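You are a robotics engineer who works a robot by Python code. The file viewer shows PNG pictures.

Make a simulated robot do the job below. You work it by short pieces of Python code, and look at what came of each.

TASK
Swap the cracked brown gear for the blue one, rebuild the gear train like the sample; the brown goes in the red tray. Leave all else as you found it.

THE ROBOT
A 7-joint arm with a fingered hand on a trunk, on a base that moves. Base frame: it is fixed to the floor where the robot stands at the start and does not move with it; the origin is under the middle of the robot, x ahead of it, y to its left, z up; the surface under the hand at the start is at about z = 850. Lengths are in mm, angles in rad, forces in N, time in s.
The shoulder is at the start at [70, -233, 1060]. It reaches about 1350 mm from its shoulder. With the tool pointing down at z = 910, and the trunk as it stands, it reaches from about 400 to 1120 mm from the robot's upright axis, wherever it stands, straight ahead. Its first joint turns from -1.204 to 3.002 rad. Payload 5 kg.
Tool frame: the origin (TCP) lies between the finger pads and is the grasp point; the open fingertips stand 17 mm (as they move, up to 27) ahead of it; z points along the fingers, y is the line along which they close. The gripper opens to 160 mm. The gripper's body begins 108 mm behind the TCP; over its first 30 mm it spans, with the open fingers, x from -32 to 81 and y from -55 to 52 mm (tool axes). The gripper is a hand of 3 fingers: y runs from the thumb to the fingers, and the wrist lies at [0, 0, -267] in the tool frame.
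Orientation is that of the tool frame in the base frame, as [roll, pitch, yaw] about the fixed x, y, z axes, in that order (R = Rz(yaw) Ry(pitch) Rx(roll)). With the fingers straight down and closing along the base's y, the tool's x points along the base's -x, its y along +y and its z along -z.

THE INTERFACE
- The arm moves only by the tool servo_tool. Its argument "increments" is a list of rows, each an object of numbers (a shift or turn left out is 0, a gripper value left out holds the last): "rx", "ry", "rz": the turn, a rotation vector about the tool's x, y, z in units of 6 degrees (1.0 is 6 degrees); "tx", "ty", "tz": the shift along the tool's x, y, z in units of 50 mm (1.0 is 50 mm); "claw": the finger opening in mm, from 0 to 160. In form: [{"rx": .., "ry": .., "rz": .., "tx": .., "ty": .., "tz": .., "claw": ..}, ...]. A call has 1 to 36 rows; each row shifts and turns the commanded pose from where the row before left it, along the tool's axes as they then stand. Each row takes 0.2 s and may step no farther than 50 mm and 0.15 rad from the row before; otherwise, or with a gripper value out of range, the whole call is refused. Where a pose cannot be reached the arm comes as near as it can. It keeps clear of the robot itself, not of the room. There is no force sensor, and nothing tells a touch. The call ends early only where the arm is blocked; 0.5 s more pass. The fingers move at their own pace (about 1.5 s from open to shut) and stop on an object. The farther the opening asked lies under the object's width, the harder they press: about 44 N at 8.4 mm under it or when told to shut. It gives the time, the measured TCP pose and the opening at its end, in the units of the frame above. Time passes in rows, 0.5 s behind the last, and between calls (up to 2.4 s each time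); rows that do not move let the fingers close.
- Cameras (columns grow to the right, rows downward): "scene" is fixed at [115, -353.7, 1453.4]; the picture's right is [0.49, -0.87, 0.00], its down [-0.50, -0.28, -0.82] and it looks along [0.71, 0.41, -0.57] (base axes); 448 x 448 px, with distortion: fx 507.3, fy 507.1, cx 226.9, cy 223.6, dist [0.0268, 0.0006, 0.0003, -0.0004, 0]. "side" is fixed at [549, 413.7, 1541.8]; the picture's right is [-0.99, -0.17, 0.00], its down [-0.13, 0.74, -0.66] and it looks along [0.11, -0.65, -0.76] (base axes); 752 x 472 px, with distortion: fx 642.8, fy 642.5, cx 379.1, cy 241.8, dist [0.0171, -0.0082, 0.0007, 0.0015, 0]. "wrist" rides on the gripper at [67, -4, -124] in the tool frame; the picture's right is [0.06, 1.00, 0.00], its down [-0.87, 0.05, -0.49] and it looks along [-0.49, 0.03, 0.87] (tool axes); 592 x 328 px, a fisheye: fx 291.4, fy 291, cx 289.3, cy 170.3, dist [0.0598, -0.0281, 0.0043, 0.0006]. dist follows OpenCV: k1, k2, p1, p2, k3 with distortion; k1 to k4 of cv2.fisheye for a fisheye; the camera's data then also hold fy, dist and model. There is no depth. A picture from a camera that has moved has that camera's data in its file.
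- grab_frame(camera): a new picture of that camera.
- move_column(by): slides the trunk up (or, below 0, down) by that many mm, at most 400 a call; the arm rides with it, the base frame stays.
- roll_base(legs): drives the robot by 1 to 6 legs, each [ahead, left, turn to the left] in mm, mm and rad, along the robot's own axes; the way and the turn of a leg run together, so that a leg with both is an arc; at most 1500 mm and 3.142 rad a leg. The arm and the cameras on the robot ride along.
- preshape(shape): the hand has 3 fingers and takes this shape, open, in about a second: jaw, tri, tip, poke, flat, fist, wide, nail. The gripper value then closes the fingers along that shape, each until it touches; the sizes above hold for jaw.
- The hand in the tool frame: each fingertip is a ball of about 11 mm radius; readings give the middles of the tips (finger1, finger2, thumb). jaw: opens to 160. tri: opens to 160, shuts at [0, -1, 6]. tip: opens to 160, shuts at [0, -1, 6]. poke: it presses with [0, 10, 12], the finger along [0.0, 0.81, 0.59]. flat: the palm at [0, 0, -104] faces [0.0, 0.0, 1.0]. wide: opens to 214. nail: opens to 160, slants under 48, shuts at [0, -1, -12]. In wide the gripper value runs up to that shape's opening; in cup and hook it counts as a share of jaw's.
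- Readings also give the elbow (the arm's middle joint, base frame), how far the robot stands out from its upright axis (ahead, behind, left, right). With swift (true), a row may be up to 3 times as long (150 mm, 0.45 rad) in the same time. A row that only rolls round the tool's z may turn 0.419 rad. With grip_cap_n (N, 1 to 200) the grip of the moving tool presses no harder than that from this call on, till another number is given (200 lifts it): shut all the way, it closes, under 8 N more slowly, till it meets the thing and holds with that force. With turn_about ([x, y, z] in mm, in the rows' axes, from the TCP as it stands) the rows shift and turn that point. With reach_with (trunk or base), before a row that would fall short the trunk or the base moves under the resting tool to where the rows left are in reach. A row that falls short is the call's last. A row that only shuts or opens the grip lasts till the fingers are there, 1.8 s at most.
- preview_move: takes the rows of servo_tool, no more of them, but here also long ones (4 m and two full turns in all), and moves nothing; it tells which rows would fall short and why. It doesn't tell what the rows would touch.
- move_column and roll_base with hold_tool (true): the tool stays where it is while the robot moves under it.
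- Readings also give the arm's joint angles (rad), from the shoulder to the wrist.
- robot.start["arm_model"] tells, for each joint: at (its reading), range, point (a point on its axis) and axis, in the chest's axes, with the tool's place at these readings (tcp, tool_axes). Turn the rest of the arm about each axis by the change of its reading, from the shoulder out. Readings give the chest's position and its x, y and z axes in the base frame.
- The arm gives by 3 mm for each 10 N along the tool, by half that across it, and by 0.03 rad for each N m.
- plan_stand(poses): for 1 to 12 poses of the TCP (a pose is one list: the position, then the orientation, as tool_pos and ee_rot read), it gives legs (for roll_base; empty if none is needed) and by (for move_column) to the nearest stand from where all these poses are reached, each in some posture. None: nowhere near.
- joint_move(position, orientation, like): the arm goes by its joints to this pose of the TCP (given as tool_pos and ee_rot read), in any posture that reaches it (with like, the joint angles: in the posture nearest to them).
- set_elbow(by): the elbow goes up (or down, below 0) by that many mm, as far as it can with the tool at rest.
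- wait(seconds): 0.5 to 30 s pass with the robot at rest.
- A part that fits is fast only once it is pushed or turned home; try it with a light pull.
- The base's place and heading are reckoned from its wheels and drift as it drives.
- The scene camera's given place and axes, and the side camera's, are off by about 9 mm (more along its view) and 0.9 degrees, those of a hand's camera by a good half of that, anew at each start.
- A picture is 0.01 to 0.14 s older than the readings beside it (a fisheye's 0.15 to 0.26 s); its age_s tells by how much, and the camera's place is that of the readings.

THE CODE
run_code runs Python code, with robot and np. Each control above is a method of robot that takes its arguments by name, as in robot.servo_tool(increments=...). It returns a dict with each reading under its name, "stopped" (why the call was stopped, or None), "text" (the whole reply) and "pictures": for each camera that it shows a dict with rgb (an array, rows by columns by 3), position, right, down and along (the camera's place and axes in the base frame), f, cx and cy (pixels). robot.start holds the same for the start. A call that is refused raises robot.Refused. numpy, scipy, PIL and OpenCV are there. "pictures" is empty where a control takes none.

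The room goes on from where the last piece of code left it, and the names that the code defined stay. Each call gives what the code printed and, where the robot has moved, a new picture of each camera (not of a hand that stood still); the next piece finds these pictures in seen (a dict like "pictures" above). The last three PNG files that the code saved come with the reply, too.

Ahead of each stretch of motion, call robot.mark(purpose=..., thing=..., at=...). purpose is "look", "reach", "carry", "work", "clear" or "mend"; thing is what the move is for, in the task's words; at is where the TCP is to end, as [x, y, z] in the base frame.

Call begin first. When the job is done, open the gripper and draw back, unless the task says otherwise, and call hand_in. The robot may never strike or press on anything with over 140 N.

Request:
begin()

```text
The code runs in /workdir/runs/start0.
clock: 0.0
tool_pos: [623.3, -306.0, 1061.1]
ee_rot: [3.141, -0.001, 3.141]
width: 160.1
shape: jaw
fingertips: [[15.0, 89.8, 7.3], [-15.7, 90.1, 7.5], [-0.1, -92.2, 5.0]]
joint angles: [2.616, 0.77, -2.199, 2.004, -1.461, 0.696, 1.037]
elbow: [302.0, -600.4, 1417.8]
trunk travel left (down, up): [-450.0, 490.0]
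robot x, y, heading: [0.4, -1.5, 0.0]
stands out: [689.0, 280.0, 280.0, 705.0]
chest position: [3.8, -5.1, 1060.8]
chest axes: [[1.0, 0.0, -0.0033], [0.0, 1.0, 0.0043], [0.0033, -0.0043, 1.0]]
at 0 s; pictures: scene, wrist, side
```

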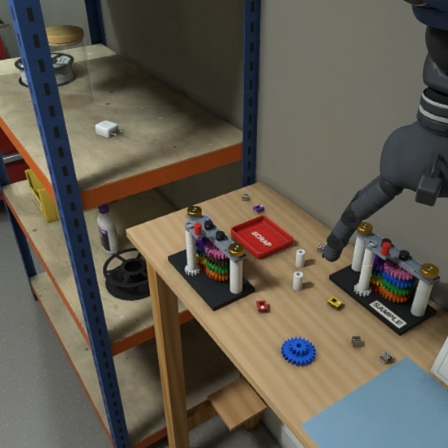

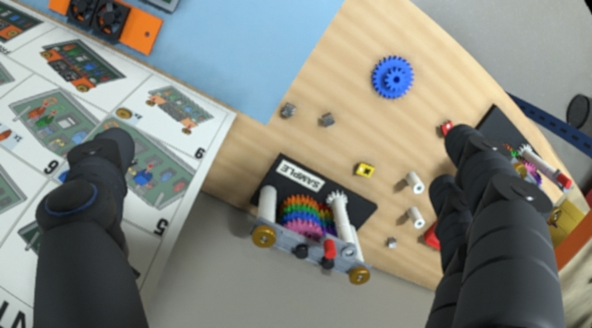

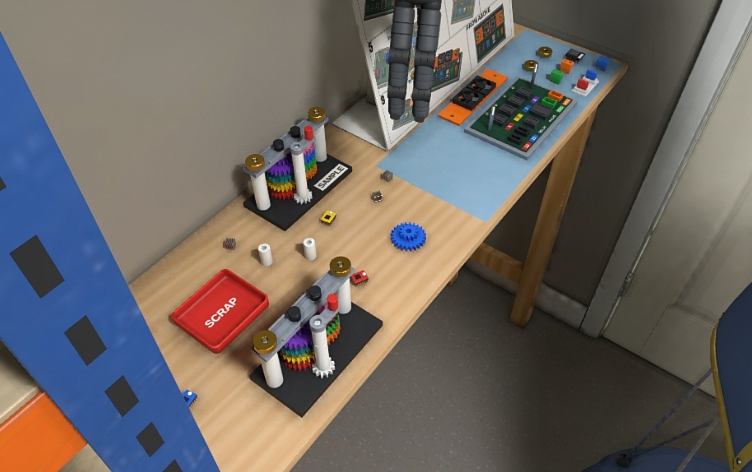

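```python
import numpy as np, cv2
from PIL import Image
print(robot.start.keys())
for k,v in robot.start.items():
    if k not in('pictures','text'): print(k,v)
P=robot.start['pictures']
for k,v in P.items():
    print(k,{a:b for a,b in v.items() if a!='rgb'})
def crop(img,x0,y0,x1,y1,s,name):
    im=Image.fromarray(img[y0:y1,x0:x1]).resize(((x1-x0)*s,(y1-y0)*s),Image.BICUBIC); im.save(name)
crop(P['side']['rgb'],230,240,400,430,6,'a.png')
crop(P['side']['rgb'],225,90,375,240,7,'b.png')
crop(P['scene']['rgb'],160,185,448,385,4,'c.png')
```

```text
dict_keys(['stopped', 'text', 'clock', 'tool_pos', 'ee_rot', 'width', 'shape', 'fingertips', 'joint angles', 'elbow', 'trunk travel left (down, up)', 'robot x, y, heading', 'stands out', 'chest position', 'chest axes', 'pictures', 'arm_model'])
stopped None
clock 0.0
tool_pos [623.3, -306.0, 1061.1]
ee_rot [3.141, -0.001, 3.141]
width 160.1
shape jaw
fingertips [[15.0, 89.8, 7.3], [-15.7, 90.1, 7.5], [-0.1, -92.2, 5.0]]
joint angles [2.616, 0.77, -2.199, 2.004, -1.461, 0.696, 1.037]
elbow [302.0, -600.4, 1417.8]
trunk travel left (down, up) [-450.0, 490.0]
robot x, y, heading [0.4, -1.5, 0.0]
stands out [689.0, 280.0, 280.0, 705.0]
chest position [3.8, -5.1, 1060.8]
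chest axes [[1.0, 0.0, -0.0033], [0.0, 1.0, 0.0043], [0.0033, -0.0043, 1.0]]
arm_model {'at': [2.61572, 0.76917, -2.19824, 2.00311, -1.46067, 0.69708, 1.03707], 'range': [[-1.15192, 2.96706], [-0.40143, 2.56563], [-2.56563, 2.56563], [0.03491, 2.51327], [-1.46608, 1.46608], [-2.00713, 2.00713], [-3.00197, 3.00197]], 'point': [[66.5, -140.7, 1.4], [66.5, -228.6, 1.7], [126.9, -345.4, 107.2], [297.6, -595.8, 360.3], [562.8, -262.8, 347.7], [615.3, -294.2, 276.0], [615.6, -294.6, 221.0]], 'axis': [[0.0, -1.0, 0.0043], [0.8666, -0.0022, -0.4991], [0.3586, -0.6929, 0.6256], [-0.4976, 0.4251, 0.7561], [0.6565, -0.3851, 0.6486], [0.5088, 0.8609, -0.0038], [0.0056, -0.0077, -1.0]], 'slides': [False, False, False, False, False, False, False], 'tcp': [616.8, -296.2, 9.3], 'tool_axes': [[-1.0, 0.0, -0.0056], [0.0, 1.0, -0.0077], [0.0056, -0.0077, -1.0]]}
scene {'position': array([ 115. , -353.7, 1453.4]), 'right': array([ 0.4948, -0.869 ,  0.    ]), 'down': array([-0.4956, -0.2822, -0.8214]), 'along': array([ 0.7139,  0.4064, -0.5703]), 'f': 507.3, 'cx': 226.9, 'cy': 223.6, 'fy': 507.1, 'dist': array([ 0.0268,  0.0006,  0.0003, -0.0004,  0.    ]), 'model': 'radial', 'age_s': 0.096}
wrist {'position': array([ 559.1, -308.9, 1183.9]), 'right': array([-0.0625,  0.9981,  0.0012]), 'down': array([0.8692, 0.0538, 0.4914]), 'along': array([ 0.4904,  0.0318, -0.8709]), 'f': 291.4, 'cx': 289.3, 'cy': 170.3, 'fy': 291.0, 'dist': array([ 0.0598, -0.0281,  0.0043,  0.0006]), 'model': 'fisheye', 'age_s': 0.228}
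side {'position': array([ 549. ,  413.7, 1541.8]), 'right': array([-0.9856, -0.1691,  0.    ]), 'down': array([-0.1278,  0.7445, -0.6553]), 'along': array([ 0.1108, -0.6459, -0.7554]), 'f': 642.8, 'cx': 379.1, 'cy': 241.8, 'fy': 642.5, 'dist': array([ 0.0171, -0.0082,  0.0007,  0.0015,  0.    ]), 'model': 'radial', 'age_s': 0.121}
at 0 s; pictures: a.png, b.png, c.png
```

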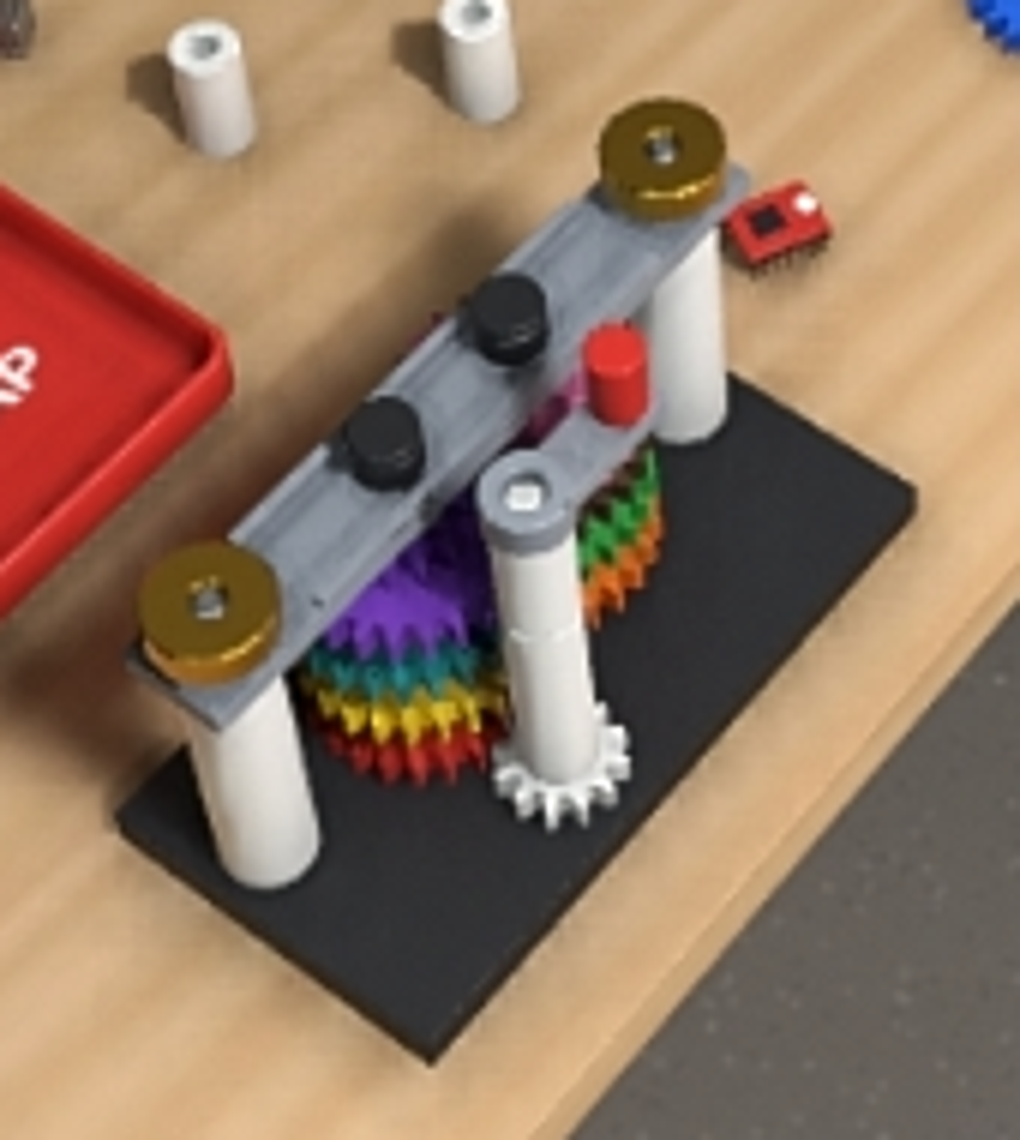

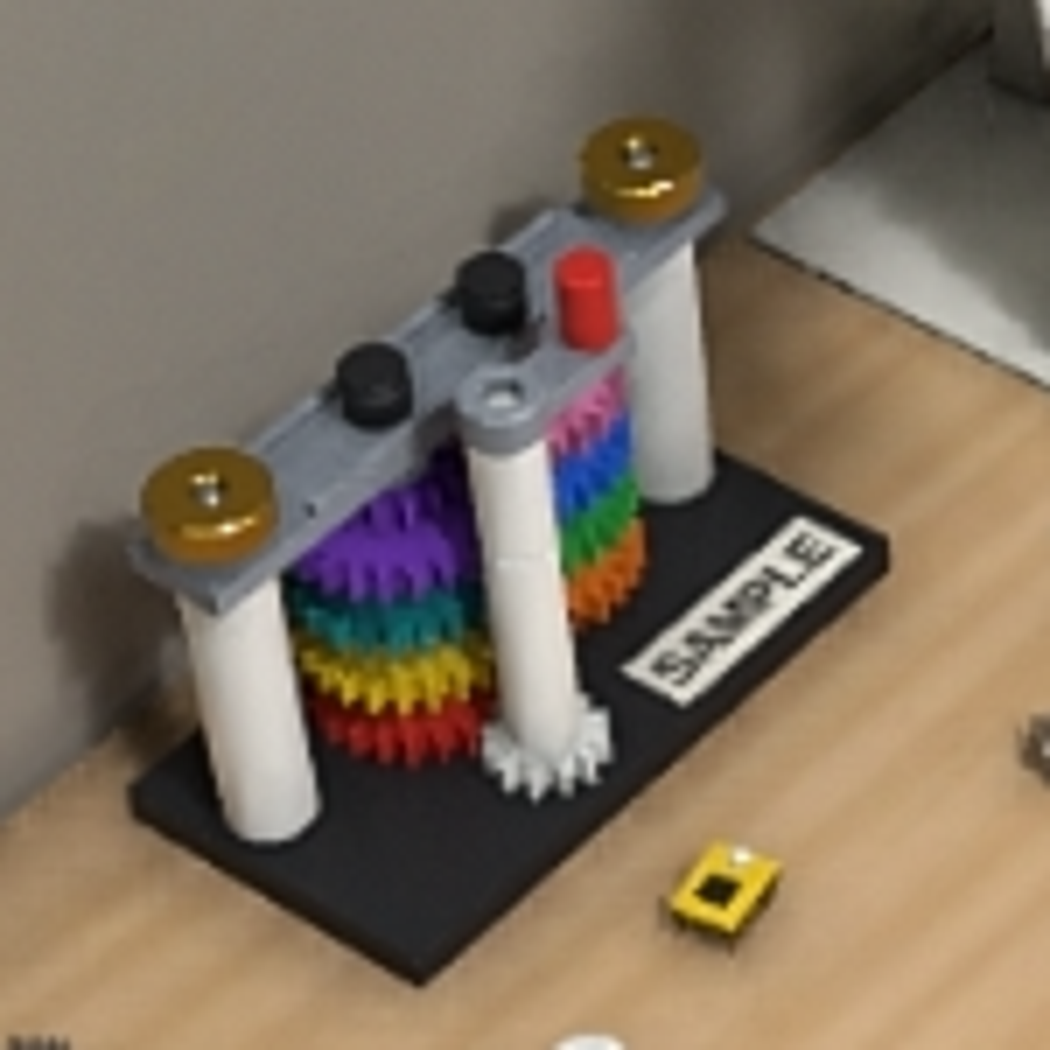

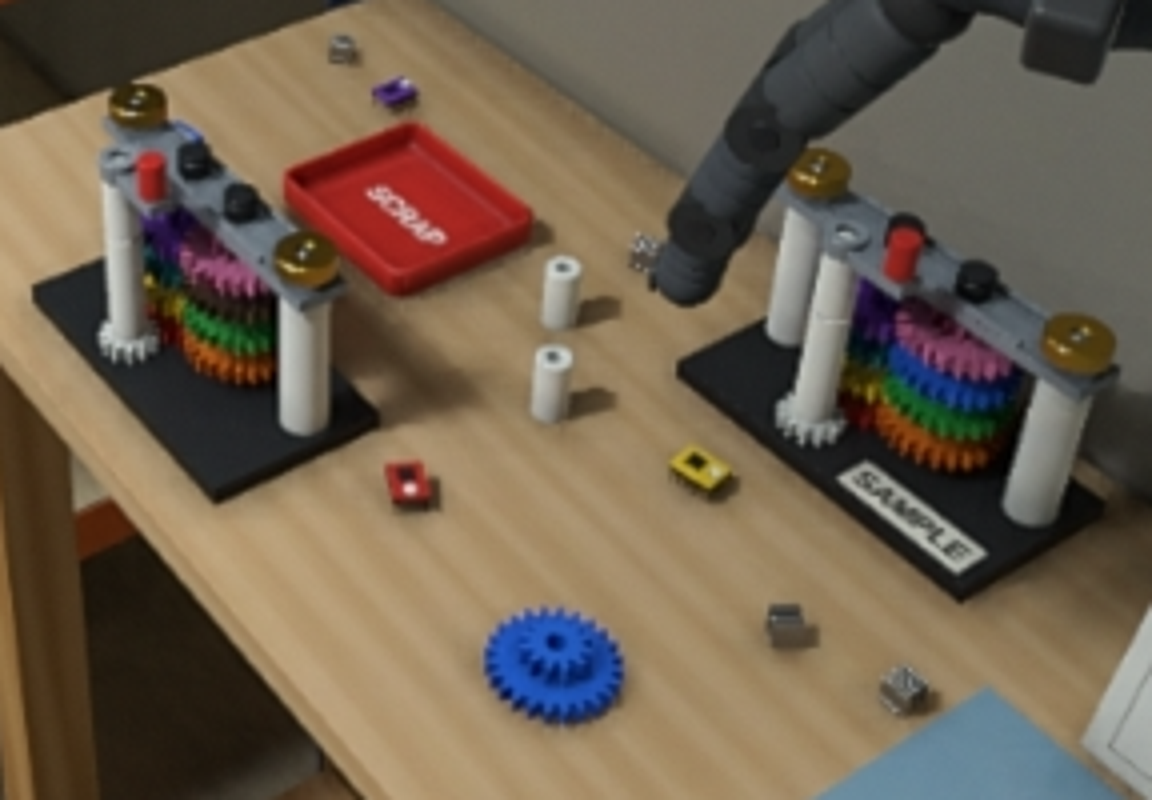

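```python
from scipy.spatial.transform import Rotation as Rot
def camR(c): return np.array([c['right'],c['down'],c['along']])  # world->cam
def Kof(c): return np.array([[c['f'],0,c['cx']],[0,c['fy'],c['cy']],[0,0,1.]])
def proj(c,X):
    X=np.atleast_2d(np.array(X,float)); Y=(X-c['position'])@camR(c).T
    if c['model']=='fisheye':
        r=np.hypot(Y[:,0],Y[:,1]); th=np.arctan2(r,Y[:,2]); k=c['dist']
        td=th*(1+k[0]*th**2+k[1]*th**4+k[2]*th**6+k[3]*th**8)
        s=td/np.maximum(r,1e-9)
        return np.stack([c['f']*Y[:,0]*s+c['cx'],c['fy']*Y[:,1]*s+c['cy']],1)
    p,_=cv2.projectPoints(Y.reshape(-1,1,3),np.zeros(3),np.zeros(3),Kof(c),np.array(c['dist'],float))
    return p.reshape(-1,2)
def ray(c,uv):
    uv=np.array(uv,float).reshape(-1,1,2)
    if c['model']=='fisheye':
        x=(uv[:,0,0]-c['cx'])/c['f']; y=(uv[:,0,1]-c['cy'])/c['fy']; td=np.hypot(x,y); th=td.copy(); k=c['dist']
        for _ in range(20):
            th=td/(1+k[0]*th**2+k[1]*th**4+k[2]*th**6+k[3]*th**8)
        s=np.sin(th)/np.maximum(td,1e-9)
        d=np.stack([x*s,y*s,np.cos(th)],1)
    else:
        n=cv2.undistortPoints(uv,Kof(c),np.array(c['dist'],float)).reshape(-1,2)
        d=np.c_[n,np.ones(len(n))]
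    d=d@camR(c); d/=np.linalg.norm(d,axis=1,keepdims=True)
    return d
def onz(c,uv,z):
    d=ray(c,uv); t=(z-c['position'][2])/d[:,2]
    return (c['position']+d*t[:,None]).squeeze()
def tri(obs):
    A=np.zeros((3,3));b=np.zeros(3)
    for c,uv in obs:
        d=ray(c,uv)[0];M=np.eye(3)-np.outer(d,d);A+=M;b+=M@c['position']
    X=np.linalg.solve(A,b)
    return X,[np.round(proj(c,X)[0]-np.array(uv),1) for c,uv in obs]
def crop(img,x0,y0,x1,y1,s,name,g=1.0):
    a=img[y0:y1,x0:x1]
    if g!=1: a=(255*(a/255.)**g).astype(np.uint8)
    im=Image.fromarray(a).resize((a.shape[1]*s,a.shape[0]*s),Image.LANCZOS); im.save(name)
crop(P['wrist']['rgb'],240,140,440,295,6,'a.png')
crop(P['scene']['rgb'],165,200,265,315,10,'b.png',0.8)
crop(P['scene']['rgb'],325,215,448,340,9,'c.png',0.8)
np.set_printoptions(precision=2,suppress=True)
```

```text
at 0 s; pictures: a.png, b.png, c.png
```

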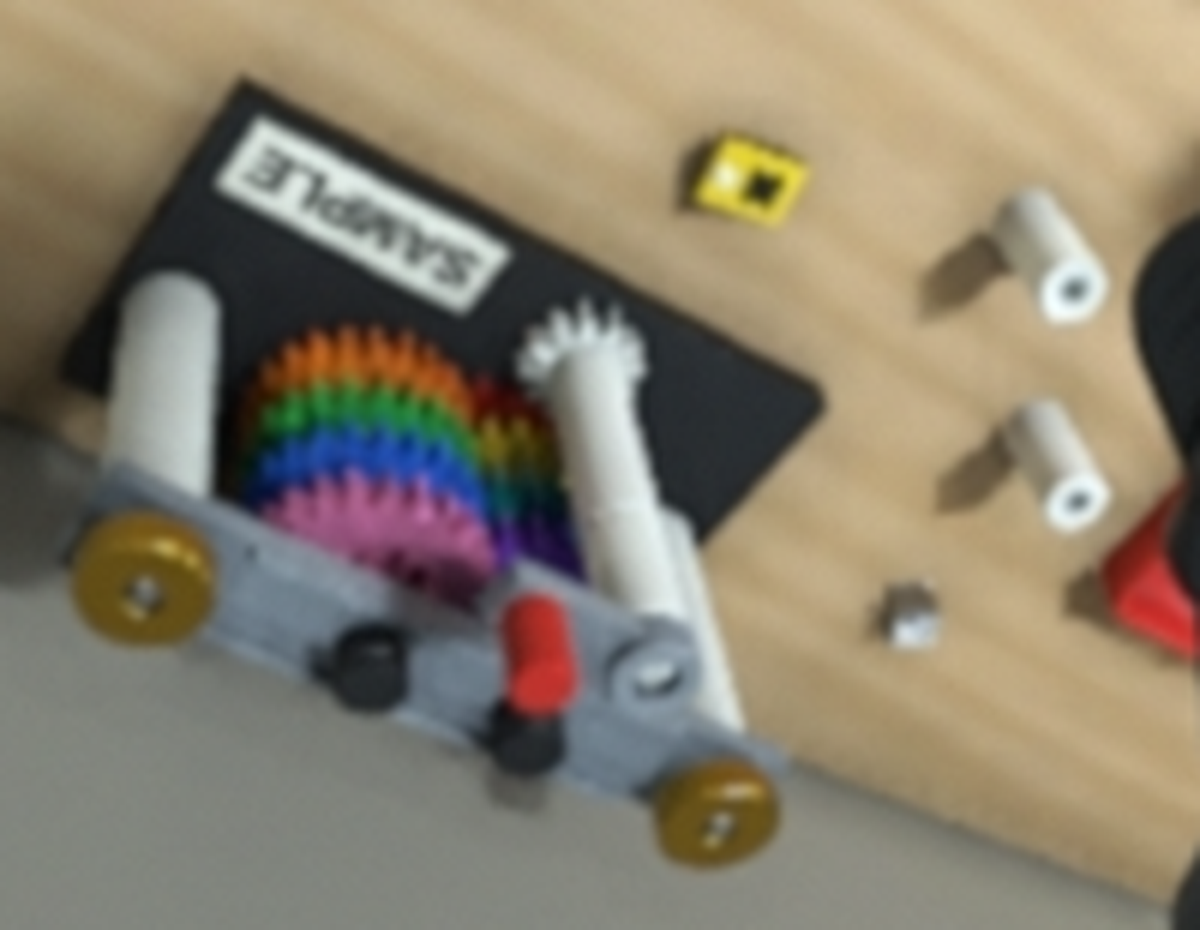

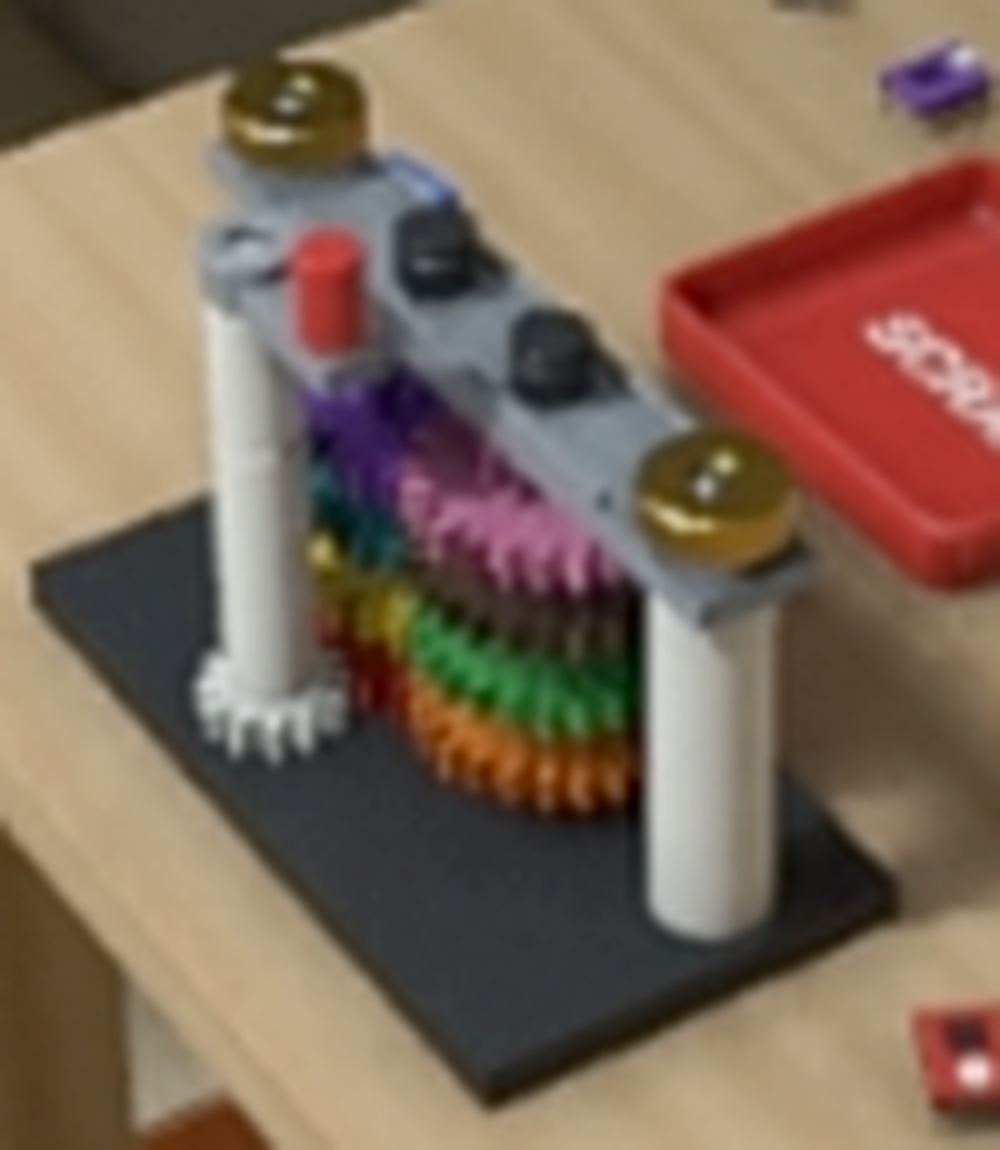

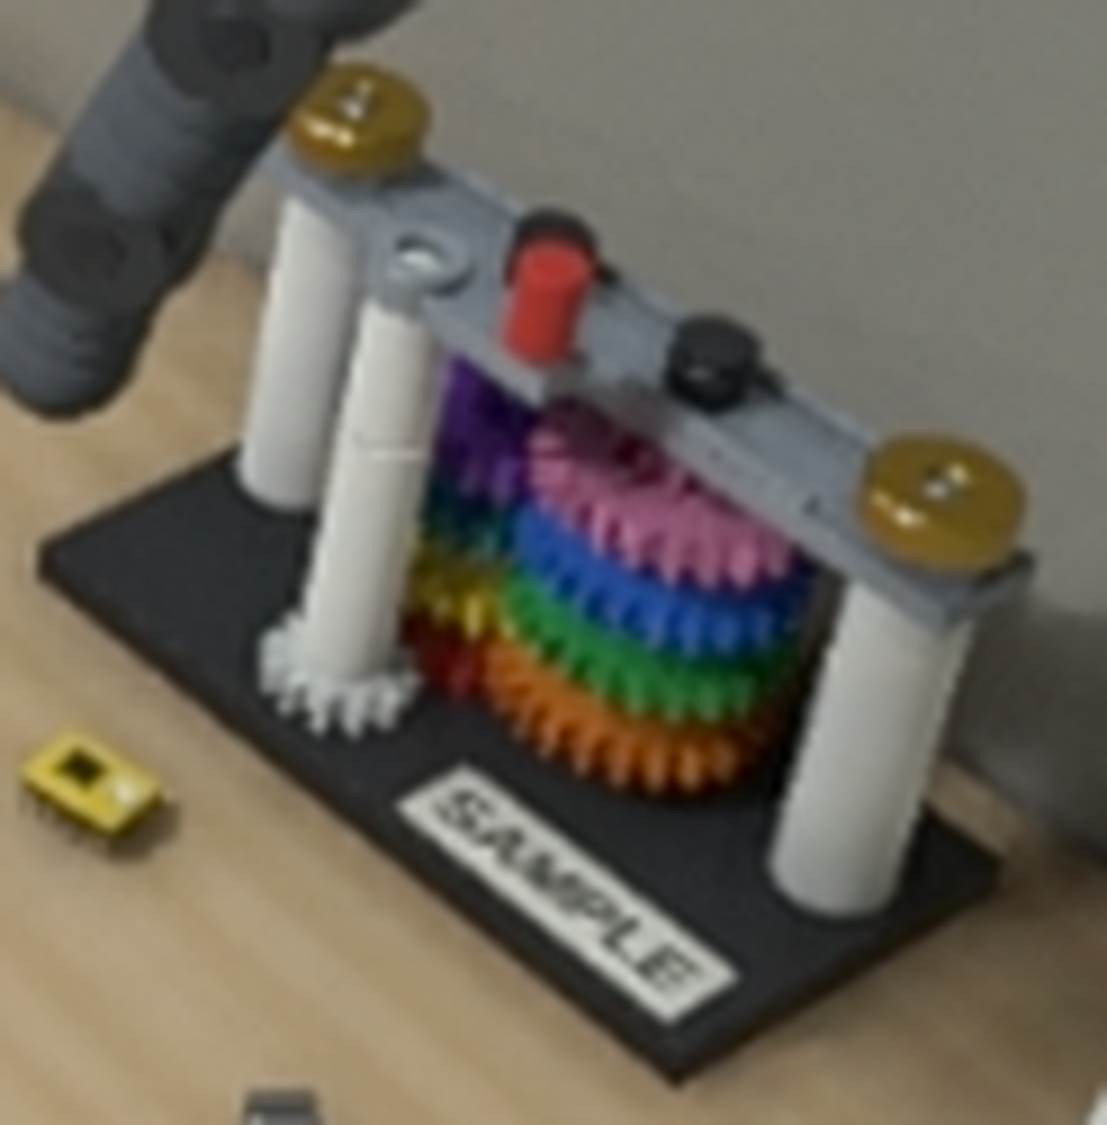

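```python
def U(x0,y0,s): return lambda X,Y:(x0+(X+.5)/s-.5,y0+(Y+.5)/s-.5)
sa=U(230,240,6); sb=U(225,90,7); cb=U(165,200,10); cc=U(325,215,9); wa=U(240,140,6); c4=U(160,185,4)
S,C,W0=P['side'],P['scene'],P['wrist']
F={
'nutA':[(S,sa(209,600)),(C,cb(295,97))],
'nutB':[(S,sa(663,147)),(C,cb(716,474))],
'h1':[(S,sa(383,430)),(C,cb(436,232))],
'h2':[(S,sa(507,305)),(C,cb(553,338))],
'red':[(S,sa(615,348)),(C,cb(327,252))],
'crank':[(S,sa(522,490)),(C,cb(243,248))],
'FL':[(S,sa(430,1050)),(C,cb(33,567))],
'FR':[(S,sa(916,490)),(C,cb(490,1075))],
'snutA':[(S,sb(208,490)),(C,cc(360,103)),(W0,wa(718,825))],
'snutB':[(S,sb(640,155)),(C,cc(944,482)),(W0,wa(143,593))],
'sh2':[(S,sb(491,275)),(C,cc(714,343)),(W0,wa(367,675))],
'sred':[(S,sb(584,268)),(C,cc(555,262)),(W0,wa(542,682))],
'scrank':[(S,sb(503,393)),(C,cc(425,252)),(W0,wa(655,672))],
'sFL':[(S,sb(420,965)),(C,cc(40,550)),(W0,wa(824,393))],
'sFR':[(S,sb(888,540)),(C,cc(678,1058)),(W0,wa(243,80))],
'sl1':[(S,sa(204,45)),(C,c4(563,267)),(W0,wa(1077,499))],
'sl2':[(S,sa(475,12)),(C,c4(553,356)),(W0,wa(1074,289))],
'blue':[(S,(408.5,230.5)),(C,c4(555,640)),(W0,(395,79))],
}
for k,o in F.items():
    X,r=tri(o); print(k,X,r)
crop(S['rgb'],380,210,440,260,16,'a.png',0.8)
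crop(W0['rgb'],360,45,425,110,14,'b.png',0.8)
crop(W0['rgb'],470,95,592,210,8,'c.png',0.8)
```

```text
nutA [734.16  69.38 961.85] [array([-2.6, -3.3]), array([-1.9,  1.6])]
nutB [677.15 -46.54 959.79] [array([-2.5, -3.2]), array([-2.2,  1.9])]
h1 [713.63  27.64 959.64] [array([-2.4, -3.1]), array([-1.9,  1.6])]
h2 [698.08  -4.58 958.69] [array([-2.3, -3. ]), array([-1.9,  1.6])]
red [669.98  20.49 984.86] [array([-2.3, -2.8]), array([-1.8,  1.5])]
crank [681.89  44.4  970.81] [array([-1.8, -2.2]), array([-1.4,  1.1])]
FL [693.64 104.38 871.05] [array([-2.5, -2.9]), array([-1.9,  1.3])]
FR [624.46 -35.4  868.71] [array([-1.9, -2.1]), array([-1.7,  1.3])]
snutA [ 830.07 -207.11  959.51] [array([-2. , -3.6]), array([-2.6,  3.5]), array([0.1, 1.6])]
snutB [ 771.43 -323.2   959.21] [array([-1.5, -3.3]), array([-3.4,  3.6]), array([-0.7,  1.9])]
sh2 [ 792.45 -281.54  957.28] [array([-1.3, -3.1]), array([-2.8,  3.8]), array([-0.1,  2.7])]
sred [ 764.94 -256.26  983.78] [array([-1.7, -3.6]), array([-3.2,  3.8]), array([-0.3,  2.2])]
scrank [ 776.46 -232.92  969.77] [array([-1.7, -3.5]), array([-3.1,  3.6]), array([-0.4,  2.2])]
sFL [ 788.   -171.8   867.42] [array([-1.5, -2.9]), array([-2.1,  3.1]), array([0.4, 1.8])]
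sFR [ 717.29 -310.92  867.96] [array([-0.3, -2. ]), array([-2.9,  2.5]), array([-0.9,  2.7])]
sl1 [ 798.33 -111.9   891.39] [array([-1.9, -3. ]), array([-1.8,  2.9]), array([0.6, 1.3])]
sl2 [ 741.01 -131.58  891.04] [array([-1.7, -2.8]), array([-1.9,  2.6]), array([0.5, 1.2])]
blue [ 612.48 -188.56  874.4 ] [array([-1.3, -2.4]), array([-2.1,  2.2]), array([0.2, 1.1])]
at 0 s; pictures: a.png, b.png, c.png
```

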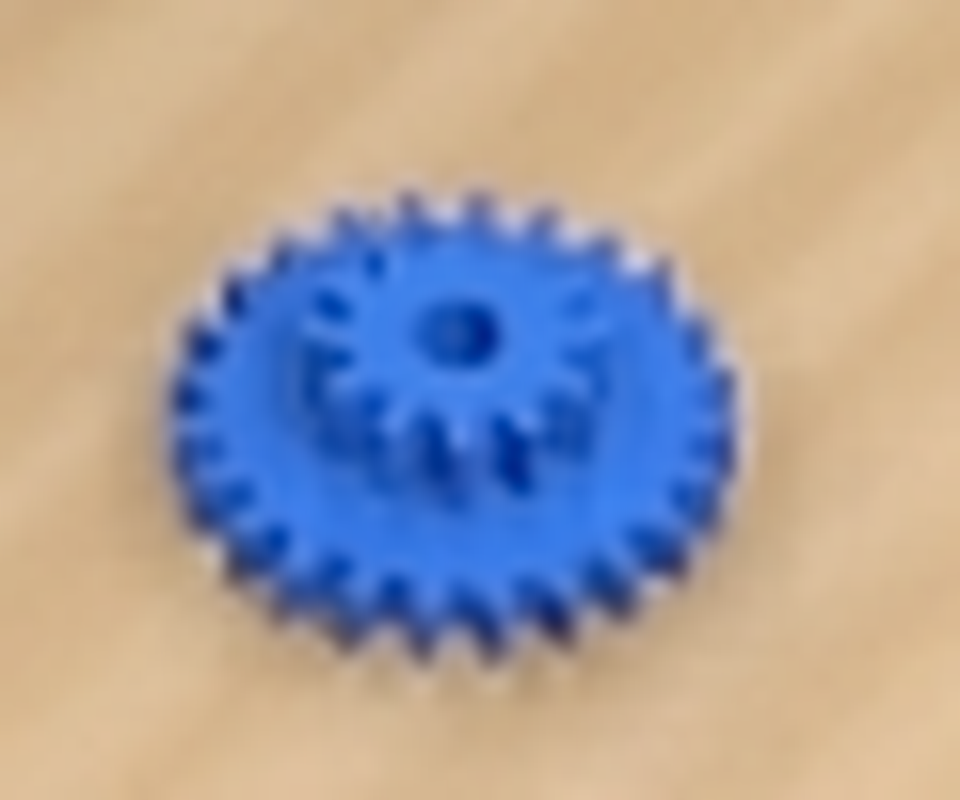

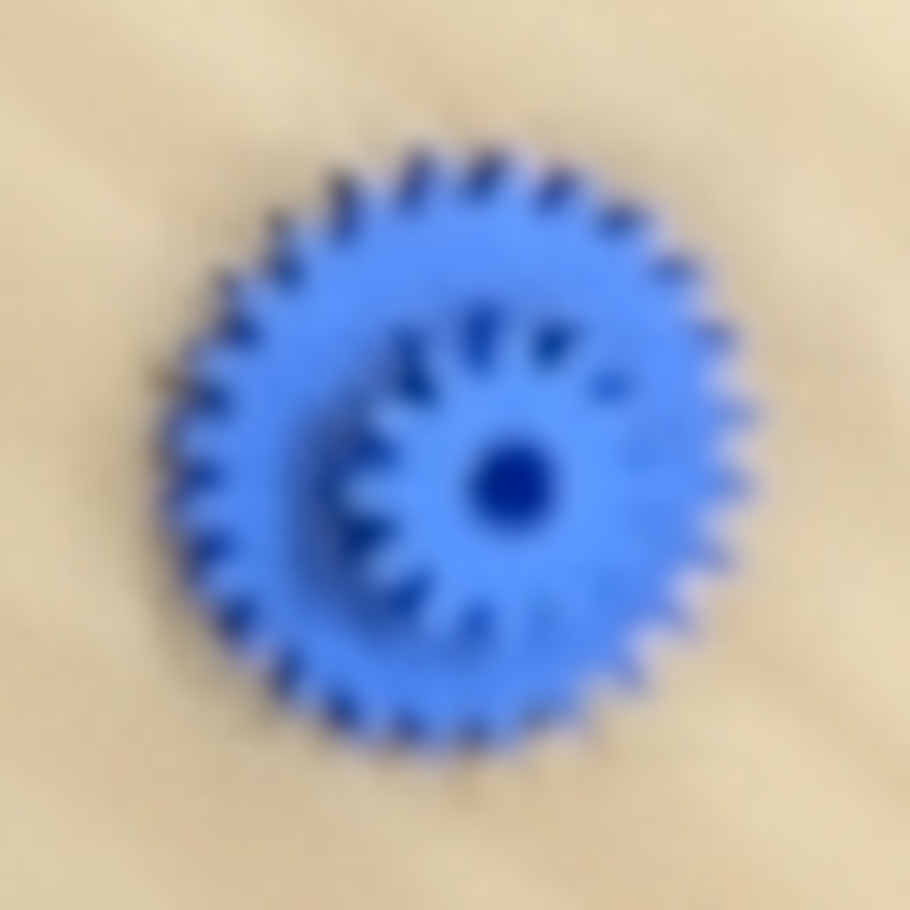

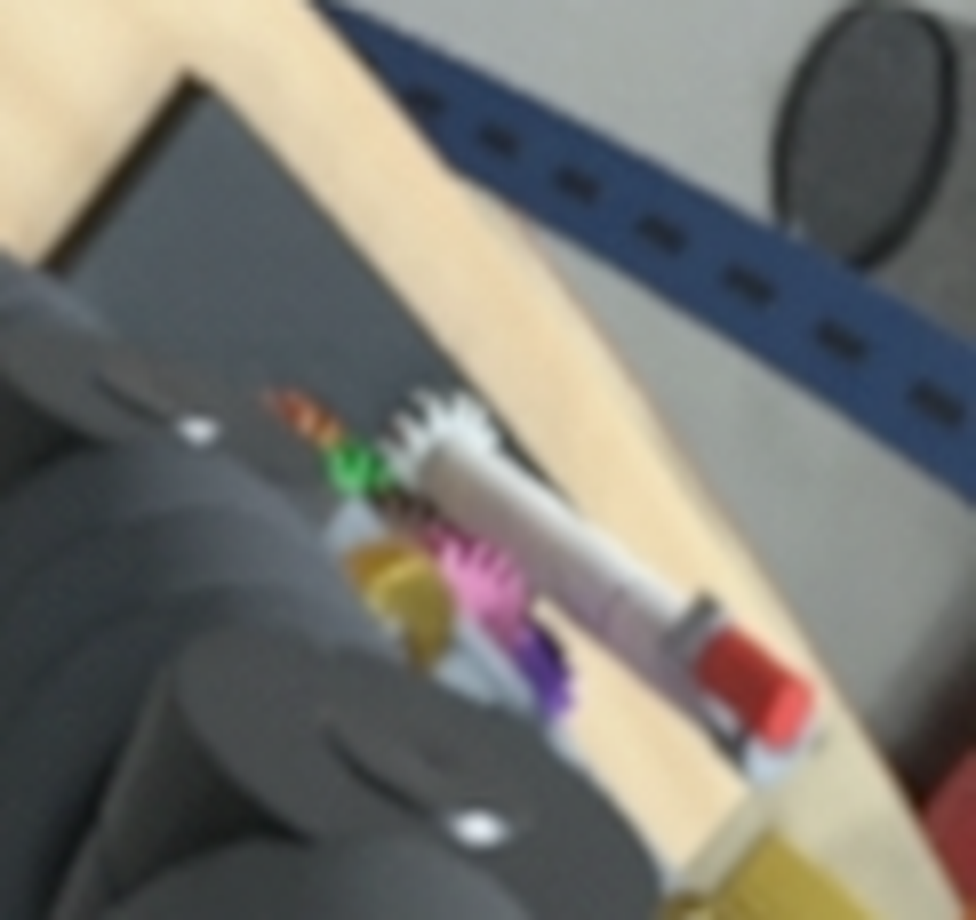

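```python
import pickle
def Rrpy(e): return Rot.from_euler('xyz',e).as_matrix()
def Rdown(phi):
    # tool pointing down, tool x pointing at azimuth phi (deg)
    a=np.radians(phi); x=np.array([np.cos(a),np.sin(a),0]); z=np.array([0,0,-1.]); return np.stack([x,np.cross(z,x),z],1)
class St: pass
st=St(); st.p=np.array(robot.start['tool_pos'],float); st.R=Rdown(180); st.phi=180.; st.claw=160.; st.last=robot.start
LOG=[]
def show(r):
    R=Rrpy(r['ee_rot']); e=Rot.from_matrix(R@st.R.T).as_rotvec()
    print('t',r['clock'],'stop',r['stopped'],'pos',r['tool_pos'],'d',np.array(r['tool_pos'])-st.p,'rot err(deg)',np.degrees(e),'w',r['width'])
    print('   tips',r['fingertips'],'q',r['joint angles'])
def mkrows(poses,p=None,R=None):
    p=st.p.copy() if p is None else p; R=st.R.copy() if R is None else R; rows=[]
    for (p1,R1,c) in poses:
        t=R.T@(p1-p)/50; w=Rot.from_matrix(R.T@R1).as_rotvec()/np.radians(6)
        row=dict(tx=t[0],ty=t[1],tz=t[2],rx=w[0],ry=w[1],rz=w[2])
        row={k:float(round(v,6)) for k,v in row.items()}
        if c is not None: row['claw']=float(c)
        rows.append(row); p,R=p1,R1
    return rows
def run(seq,quiet=False,**kw):
    # seq: list of (p,phi,claw)
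    out=None
    for i in range(0,len(seq),36):
        ch=seq[i:i+36]
        poses=[(np.array(p,float),Rdown(f),c) for p,f,c in ch]
        out=robot.servo_tool(increments=mkrows(poses),**kw)
        st.p,st.R=poses[-1][0].copy(),poses[-1][1]; st.phi=ch[-1][1]
        for _,_,c in ch:
            if c is not None: st.claw=c
        st.last=out
        if not quiet or out['stopped']: show(out)
        if out['stopped']: print(out['text']); break
    return out
def line(p1,phi1=None,claw=None,v=35,w=7.5,p0=None,phi0=None,c0=None,n=None,ease=True):
    p0=st.p if p0 is None else np.array(p0,float); phi0=st.phi if phi0 is None else phi0; c0=st.claw if c0 is None else c0
    p1=np.array(p1,float); phi1=phi0 if phi1 is None else phi1
    if n is None:
        n=max(np.linalg.norm(p1-p0)/v,abs(phi1-phi0)/w,1)
        n=int(np.ceil(n*(1.25 if ease and n>1 else 1)))
    s=np.arange(1,n+1)/n
    if ease: s=0.5*s+0.5*(3*s**2-2*s**3)
    return [(p0+(p1-p0)*k,phi0+(phi1-phi0)*k,None if claw is None else c0+(claw-c0)*k) for k in s]
def snap(name,cams=('wrist','side','scene')):
    d={'name':name}
    for c in cams:
        r=robot.grab_frame(camera=c); d[c]=r['pictures'][c]
        if 'tool_pos' in r: d['r']={k:v for k,v in r.items() if k!='pictures'}
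    if 'r' not in d: d['r']={k:v for k,v in st.last.items() if k!='pictures'}
    d['cmd']=(st.p.copy(),st.R.copy(),st.phi,st.claw)
    LOG.append(d); SN[name]=d
    return d
SN={}
d=snap('s0'); print(d['r'])
seq=line([665,-140,1040],160)
print(robot.preview_move(increments=mkrows([(np.array(p),Rdown(f),c) for p,f,c in seq+line([734,69,1000],154,p0=[665,-140,1040],phi0=160)]))['text'])
robot.mark(purpose='reach',thing='far brass nut of the gearbox',at=[734,69,970])
r=run(seq); print(r['pictures'].keys())
d=snap('s1')
crop(d['wrist']['rgb'],0,0,592,328,2,'a.png')
```

```text
{'stopped': None, 'text': 'clock: 0.0\ntool_pos: [623.3, -306.0, 1061.1]\nee_rot: [3.141, -0.001, 3.141]\nwidth: 160.1\nshape: jaw\nfingertips: [[15.0, 89.8, 7.3], [-15.7, 90.1, 7.5], [-0.1, -92.2, 5.0]]\njoint angles: [2.616, 0.77, -2.199, 2.004, -1.461, 0.696, 1.037]\nelbow: [302.0, -600.4, 1417.8]\ntrunk travel left (down, up): [-450.0, 490.0]\nrobot x, y, heading: [0.4, -1.5, 0.0]\nstands out: [689.0, 280.0, 280.0, 705.0]\nchest position: [3.8, -5.1, 1060.8]\nchest axes: [[1.0, 0.0, -0.0033], [0.0, 1.0, 0.0043], [0.0033, -0.0043, 1.0]]', 'clock': 0.0, 'tool_pos': [623.3, -306.0, 1061.1], 'ee_rot': [3.141, -0.001, 3.141], 'width': 160.1, 'shape': 'jaw', 'fingertips': [[15.0, 89.8, 7.3], [-15.7, 90.1, 7.5], [-0.1, -92.2, 5.0]], 'joint angles': [2.616, 0.77, -2.199, 2.004, -1.461, 0.696, 1.037], 'elbow': [302.0, -600.4, 1417.8], 'trunk travel left (down, up)': [-450.0, 490.0], 'robot x, y, heading': [0.4, -1.5, 0.0], 'stands out': [689.0, 280.0, 280.0, 705.0], 'chest position': [3.8, -5.1, 1060.8], 'chest axes': [[1.0, 0.0, -0.0033], [0.0, 1.0, 0.0043], [0.0033, -0.0043, 1.0]], 'arm_model': {'at': [2.61572, 0.76917, -2.19824, 2.00311, -1.46067, 0.69708, 1.03707], 'range': [[-1.15192, 2.96706], [-0.40143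, 2.56563], [-2.56563, 2.56563], [0.03491, 2.51327], [-1.46608, 1.46608], [-2.00713, 2.00713], [-3.00197, 3.00197]], 'point': [[66.5, -140.7, 1.4], [66.5, -228.6, 1.7], [126.9, -345.4, 107.2], [297.6, -595.8, 360.3], [562.8, -262.8, 347.7], [615.3, -294.2, 276.0], [615.6, -294.6, 221.0]], 'axis': [[0.0, -1.0, 0.0043], [0.8666, -0.0022, -0.4991], [0.3586, -0.6929, 0.6256], [-0.4976, 0.4251, 0.7561], [0.6565, -0.3851, 0.6486], [0.5088, 0.8609, -0.0038], [0.0056, -0.0077, -1.0]], 'slides': [False, False, False, False, False, False, False], 'tcp': [616.8, -296.2, 9.3], 'tool_axes': [[-1.0, 0.0, -0.0056], [0.0, 1.0, -0.0077], [0.0056, -0.0077, -1.0]]}}
every row is in reach
fingertips at the last pose, as now bent (base frame): [[759.0, 158.0, 995.0], [786.0, 145.0, 995.0], [693.0, -12.0, 997.0]]
t 2.5 stop None pos [664.7, -138.5, 1043.5] d [-0.3  1.5  3.5] rot err(deg) [-0.07 -0.1   0.03] w 160.2
   tips [[15.0, 90.0, 5.9], [-15.0, 90.3, 5.9], [-0.1, -92.2, 5.0]] q [2.522, 0.501, -2.147, 1.939, -1.237, 0.73, 1.667]
dict_keys([])
at 2 s; pictures: scene, wrist, side, a.png
```

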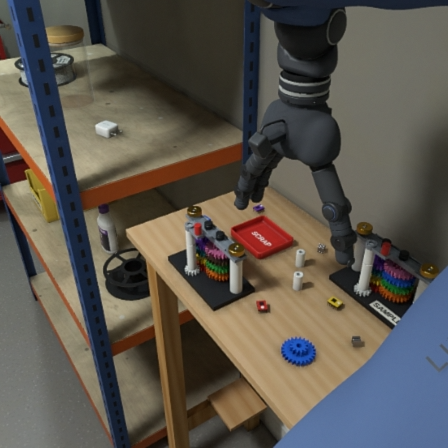

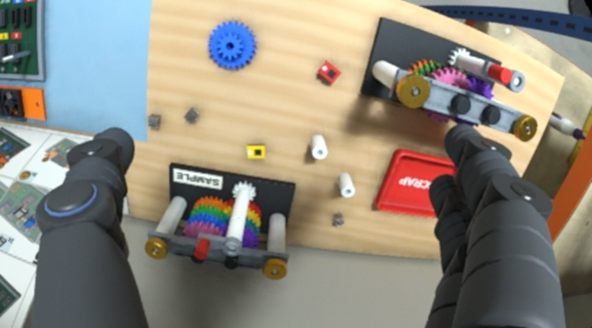

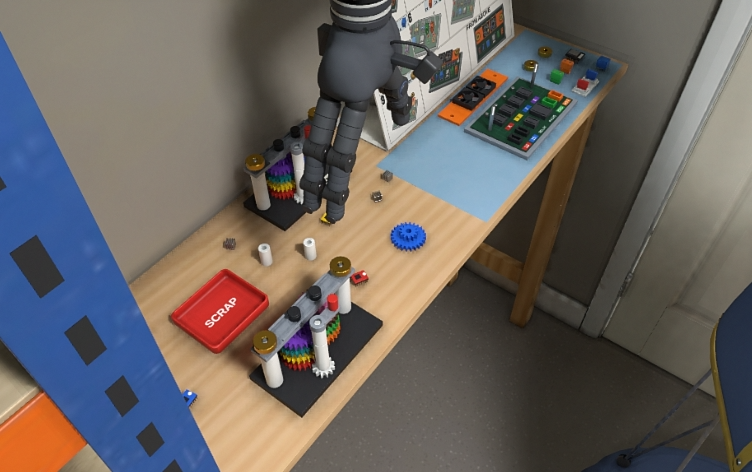

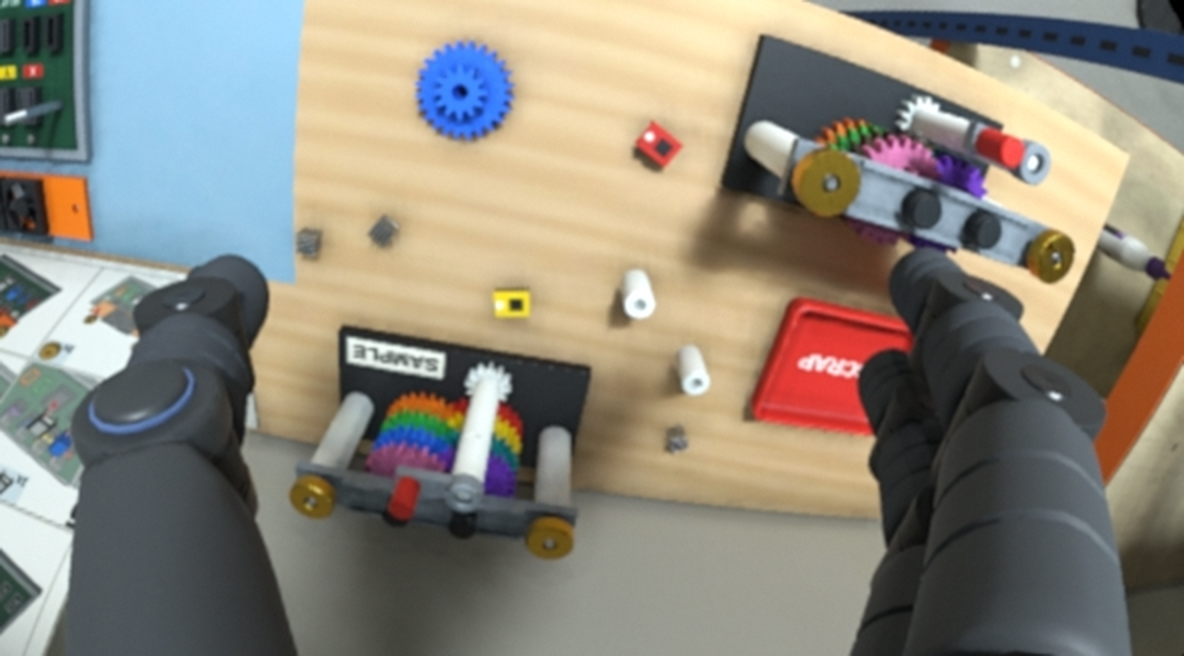

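```python
w=SN['s1']['wrist']['rgb']
crop(w,350,10,550,150,6,'a.png',0.8)
crop(w,140,155,310,285,7,'b.png',0.8)
print(SN['s1']['r']['text'])
print({a:b for a,b in SN['s1']['wrist'].items() if a!='rgb'})
print({a:b for a,b in SN['s1']['scene'].items() if a!='rgb'})
```

```text
clock: 2.5
tool_pos: [664.7, -138.5, 1043.5]
ee_rot: [-3.141, 0.002, 2.793]
width: 160.2
shape: jaw
fingertips: [[15.0, 90.0, 5.9], [-15.0, 90.3, 5.9], [-0.1, -92.2, 5.0]]
joint angles: [2.522, 0.501, -2.147, 1.939, -1.237, 0.73, 1.667]
elbow: [381.2, -471.9, 1464.0]
joints allow a turn about the tool's z of: [1.396, -4.712]
trunk travel left (down, up): [-450.0, 490.0]
robot x, y, heading: [0.4, -1.5, 0.0]
stands out: [726.0, 280.0, 280.0, 574.0]
chest position: [3.8, -4.1, 1058.9]
chest axes: [[1.0, 0.0001, -0.0038], [-0.0001, 1.0, 0.0033], [0.0038, -0.0033, 1.0]]
{'position': array([ 601.4, -118.1, 1166.4]), 'right': array([ 0.28,  0.96, -0.  ]), 'down': array([ 0.84, -0.24,  0.49]), 'along': array([ 0.47, -0.14, -0.87]), 'f': 291.4, 'cx': 289.3, 'cy': 170.3, 'fy': 291.0, 'dist': array([ 0.06, -0.03,  0.  ,  0.  ]), 'model': 'fisheye', 'age_s': 0.217}
{'position': array([ 115. , -353.7, 1453.4]), 'right': array([ 0.49, -0.87,  0.  ]), 'down': array([-0.5 , -0.28, -0.82]), 'along': array([ 0.71,  0.41, -0.57]), 'f': 507.3, 'cx': 226.9, 'cy': 223.6, 'fy': 507.1, 'dist': array([ 0.03,  0.  ,  0.  , -0.  ,  0.  ]), 'model': 'radial', 'age_s': 0.118}
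at 2 s; pictures: a.png, b.png
```

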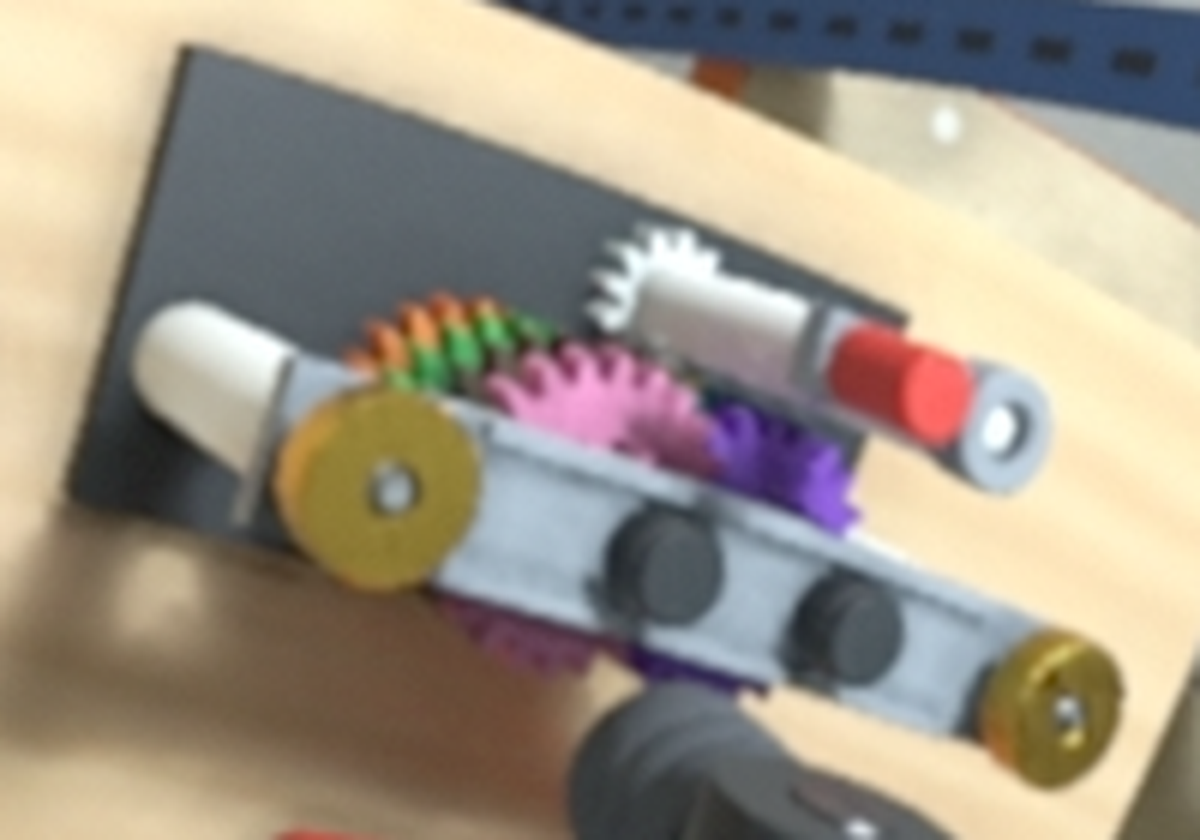

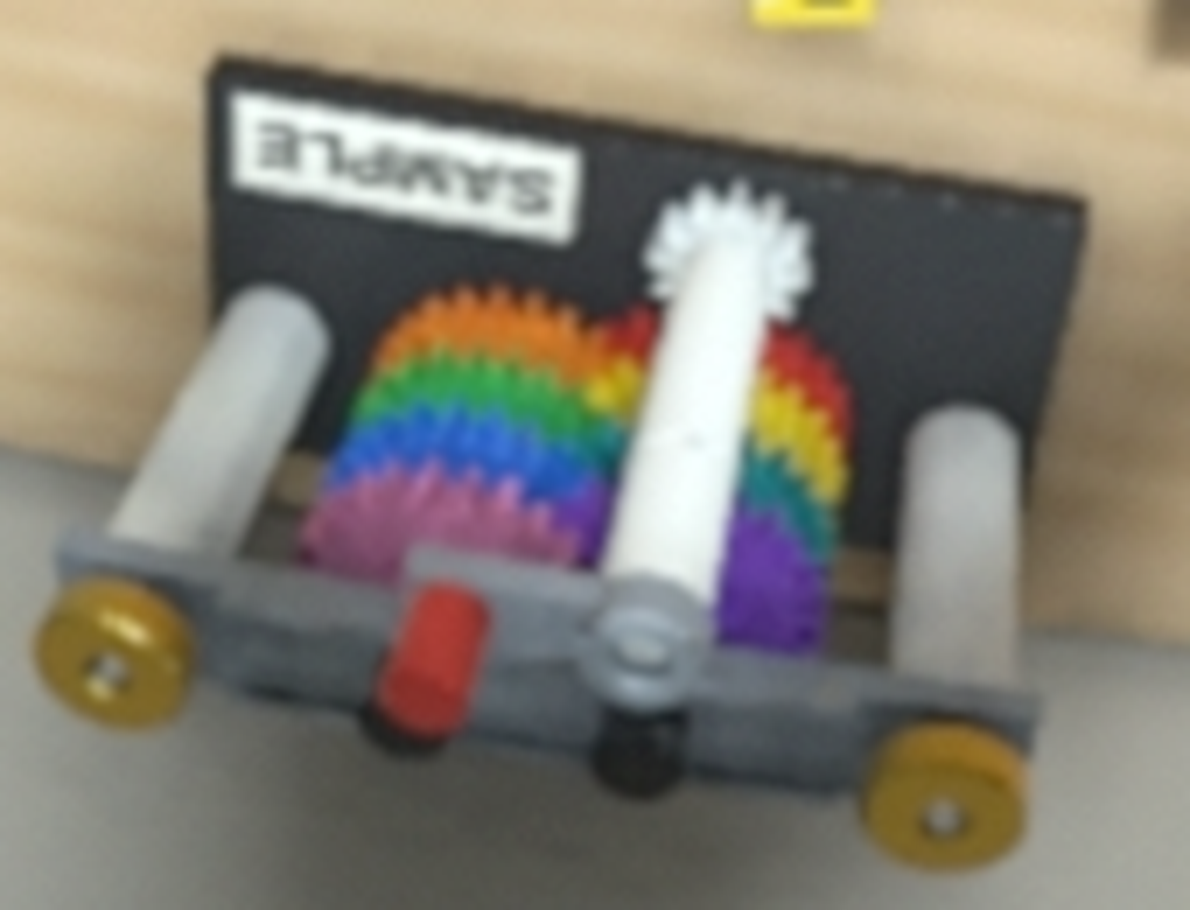

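```python
r=run(line([703,8,1012],154,claw=120))
d=snap('s2')
w=d['wrist']['rgb']
crop(w,150,30,450,240,4,'a.png',0.8)
```

```text
t 4.2 stop None pos [702.7, 10.9, 1013.5] d [-0.3  2.9  1.5] rot err(deg) [-0.26 -0.06  0.24] w 123.4
   tips [[14.9, 71.1, 7.0], [-14.2, 71.8, 7.7], [0.7, -71.3, 4.7]] q [2.395, 0.272, -2.058, 1.784, -1.183, 0.716, 1.906]
at 4 s; pictures: scene, wrist, side, a.png
```

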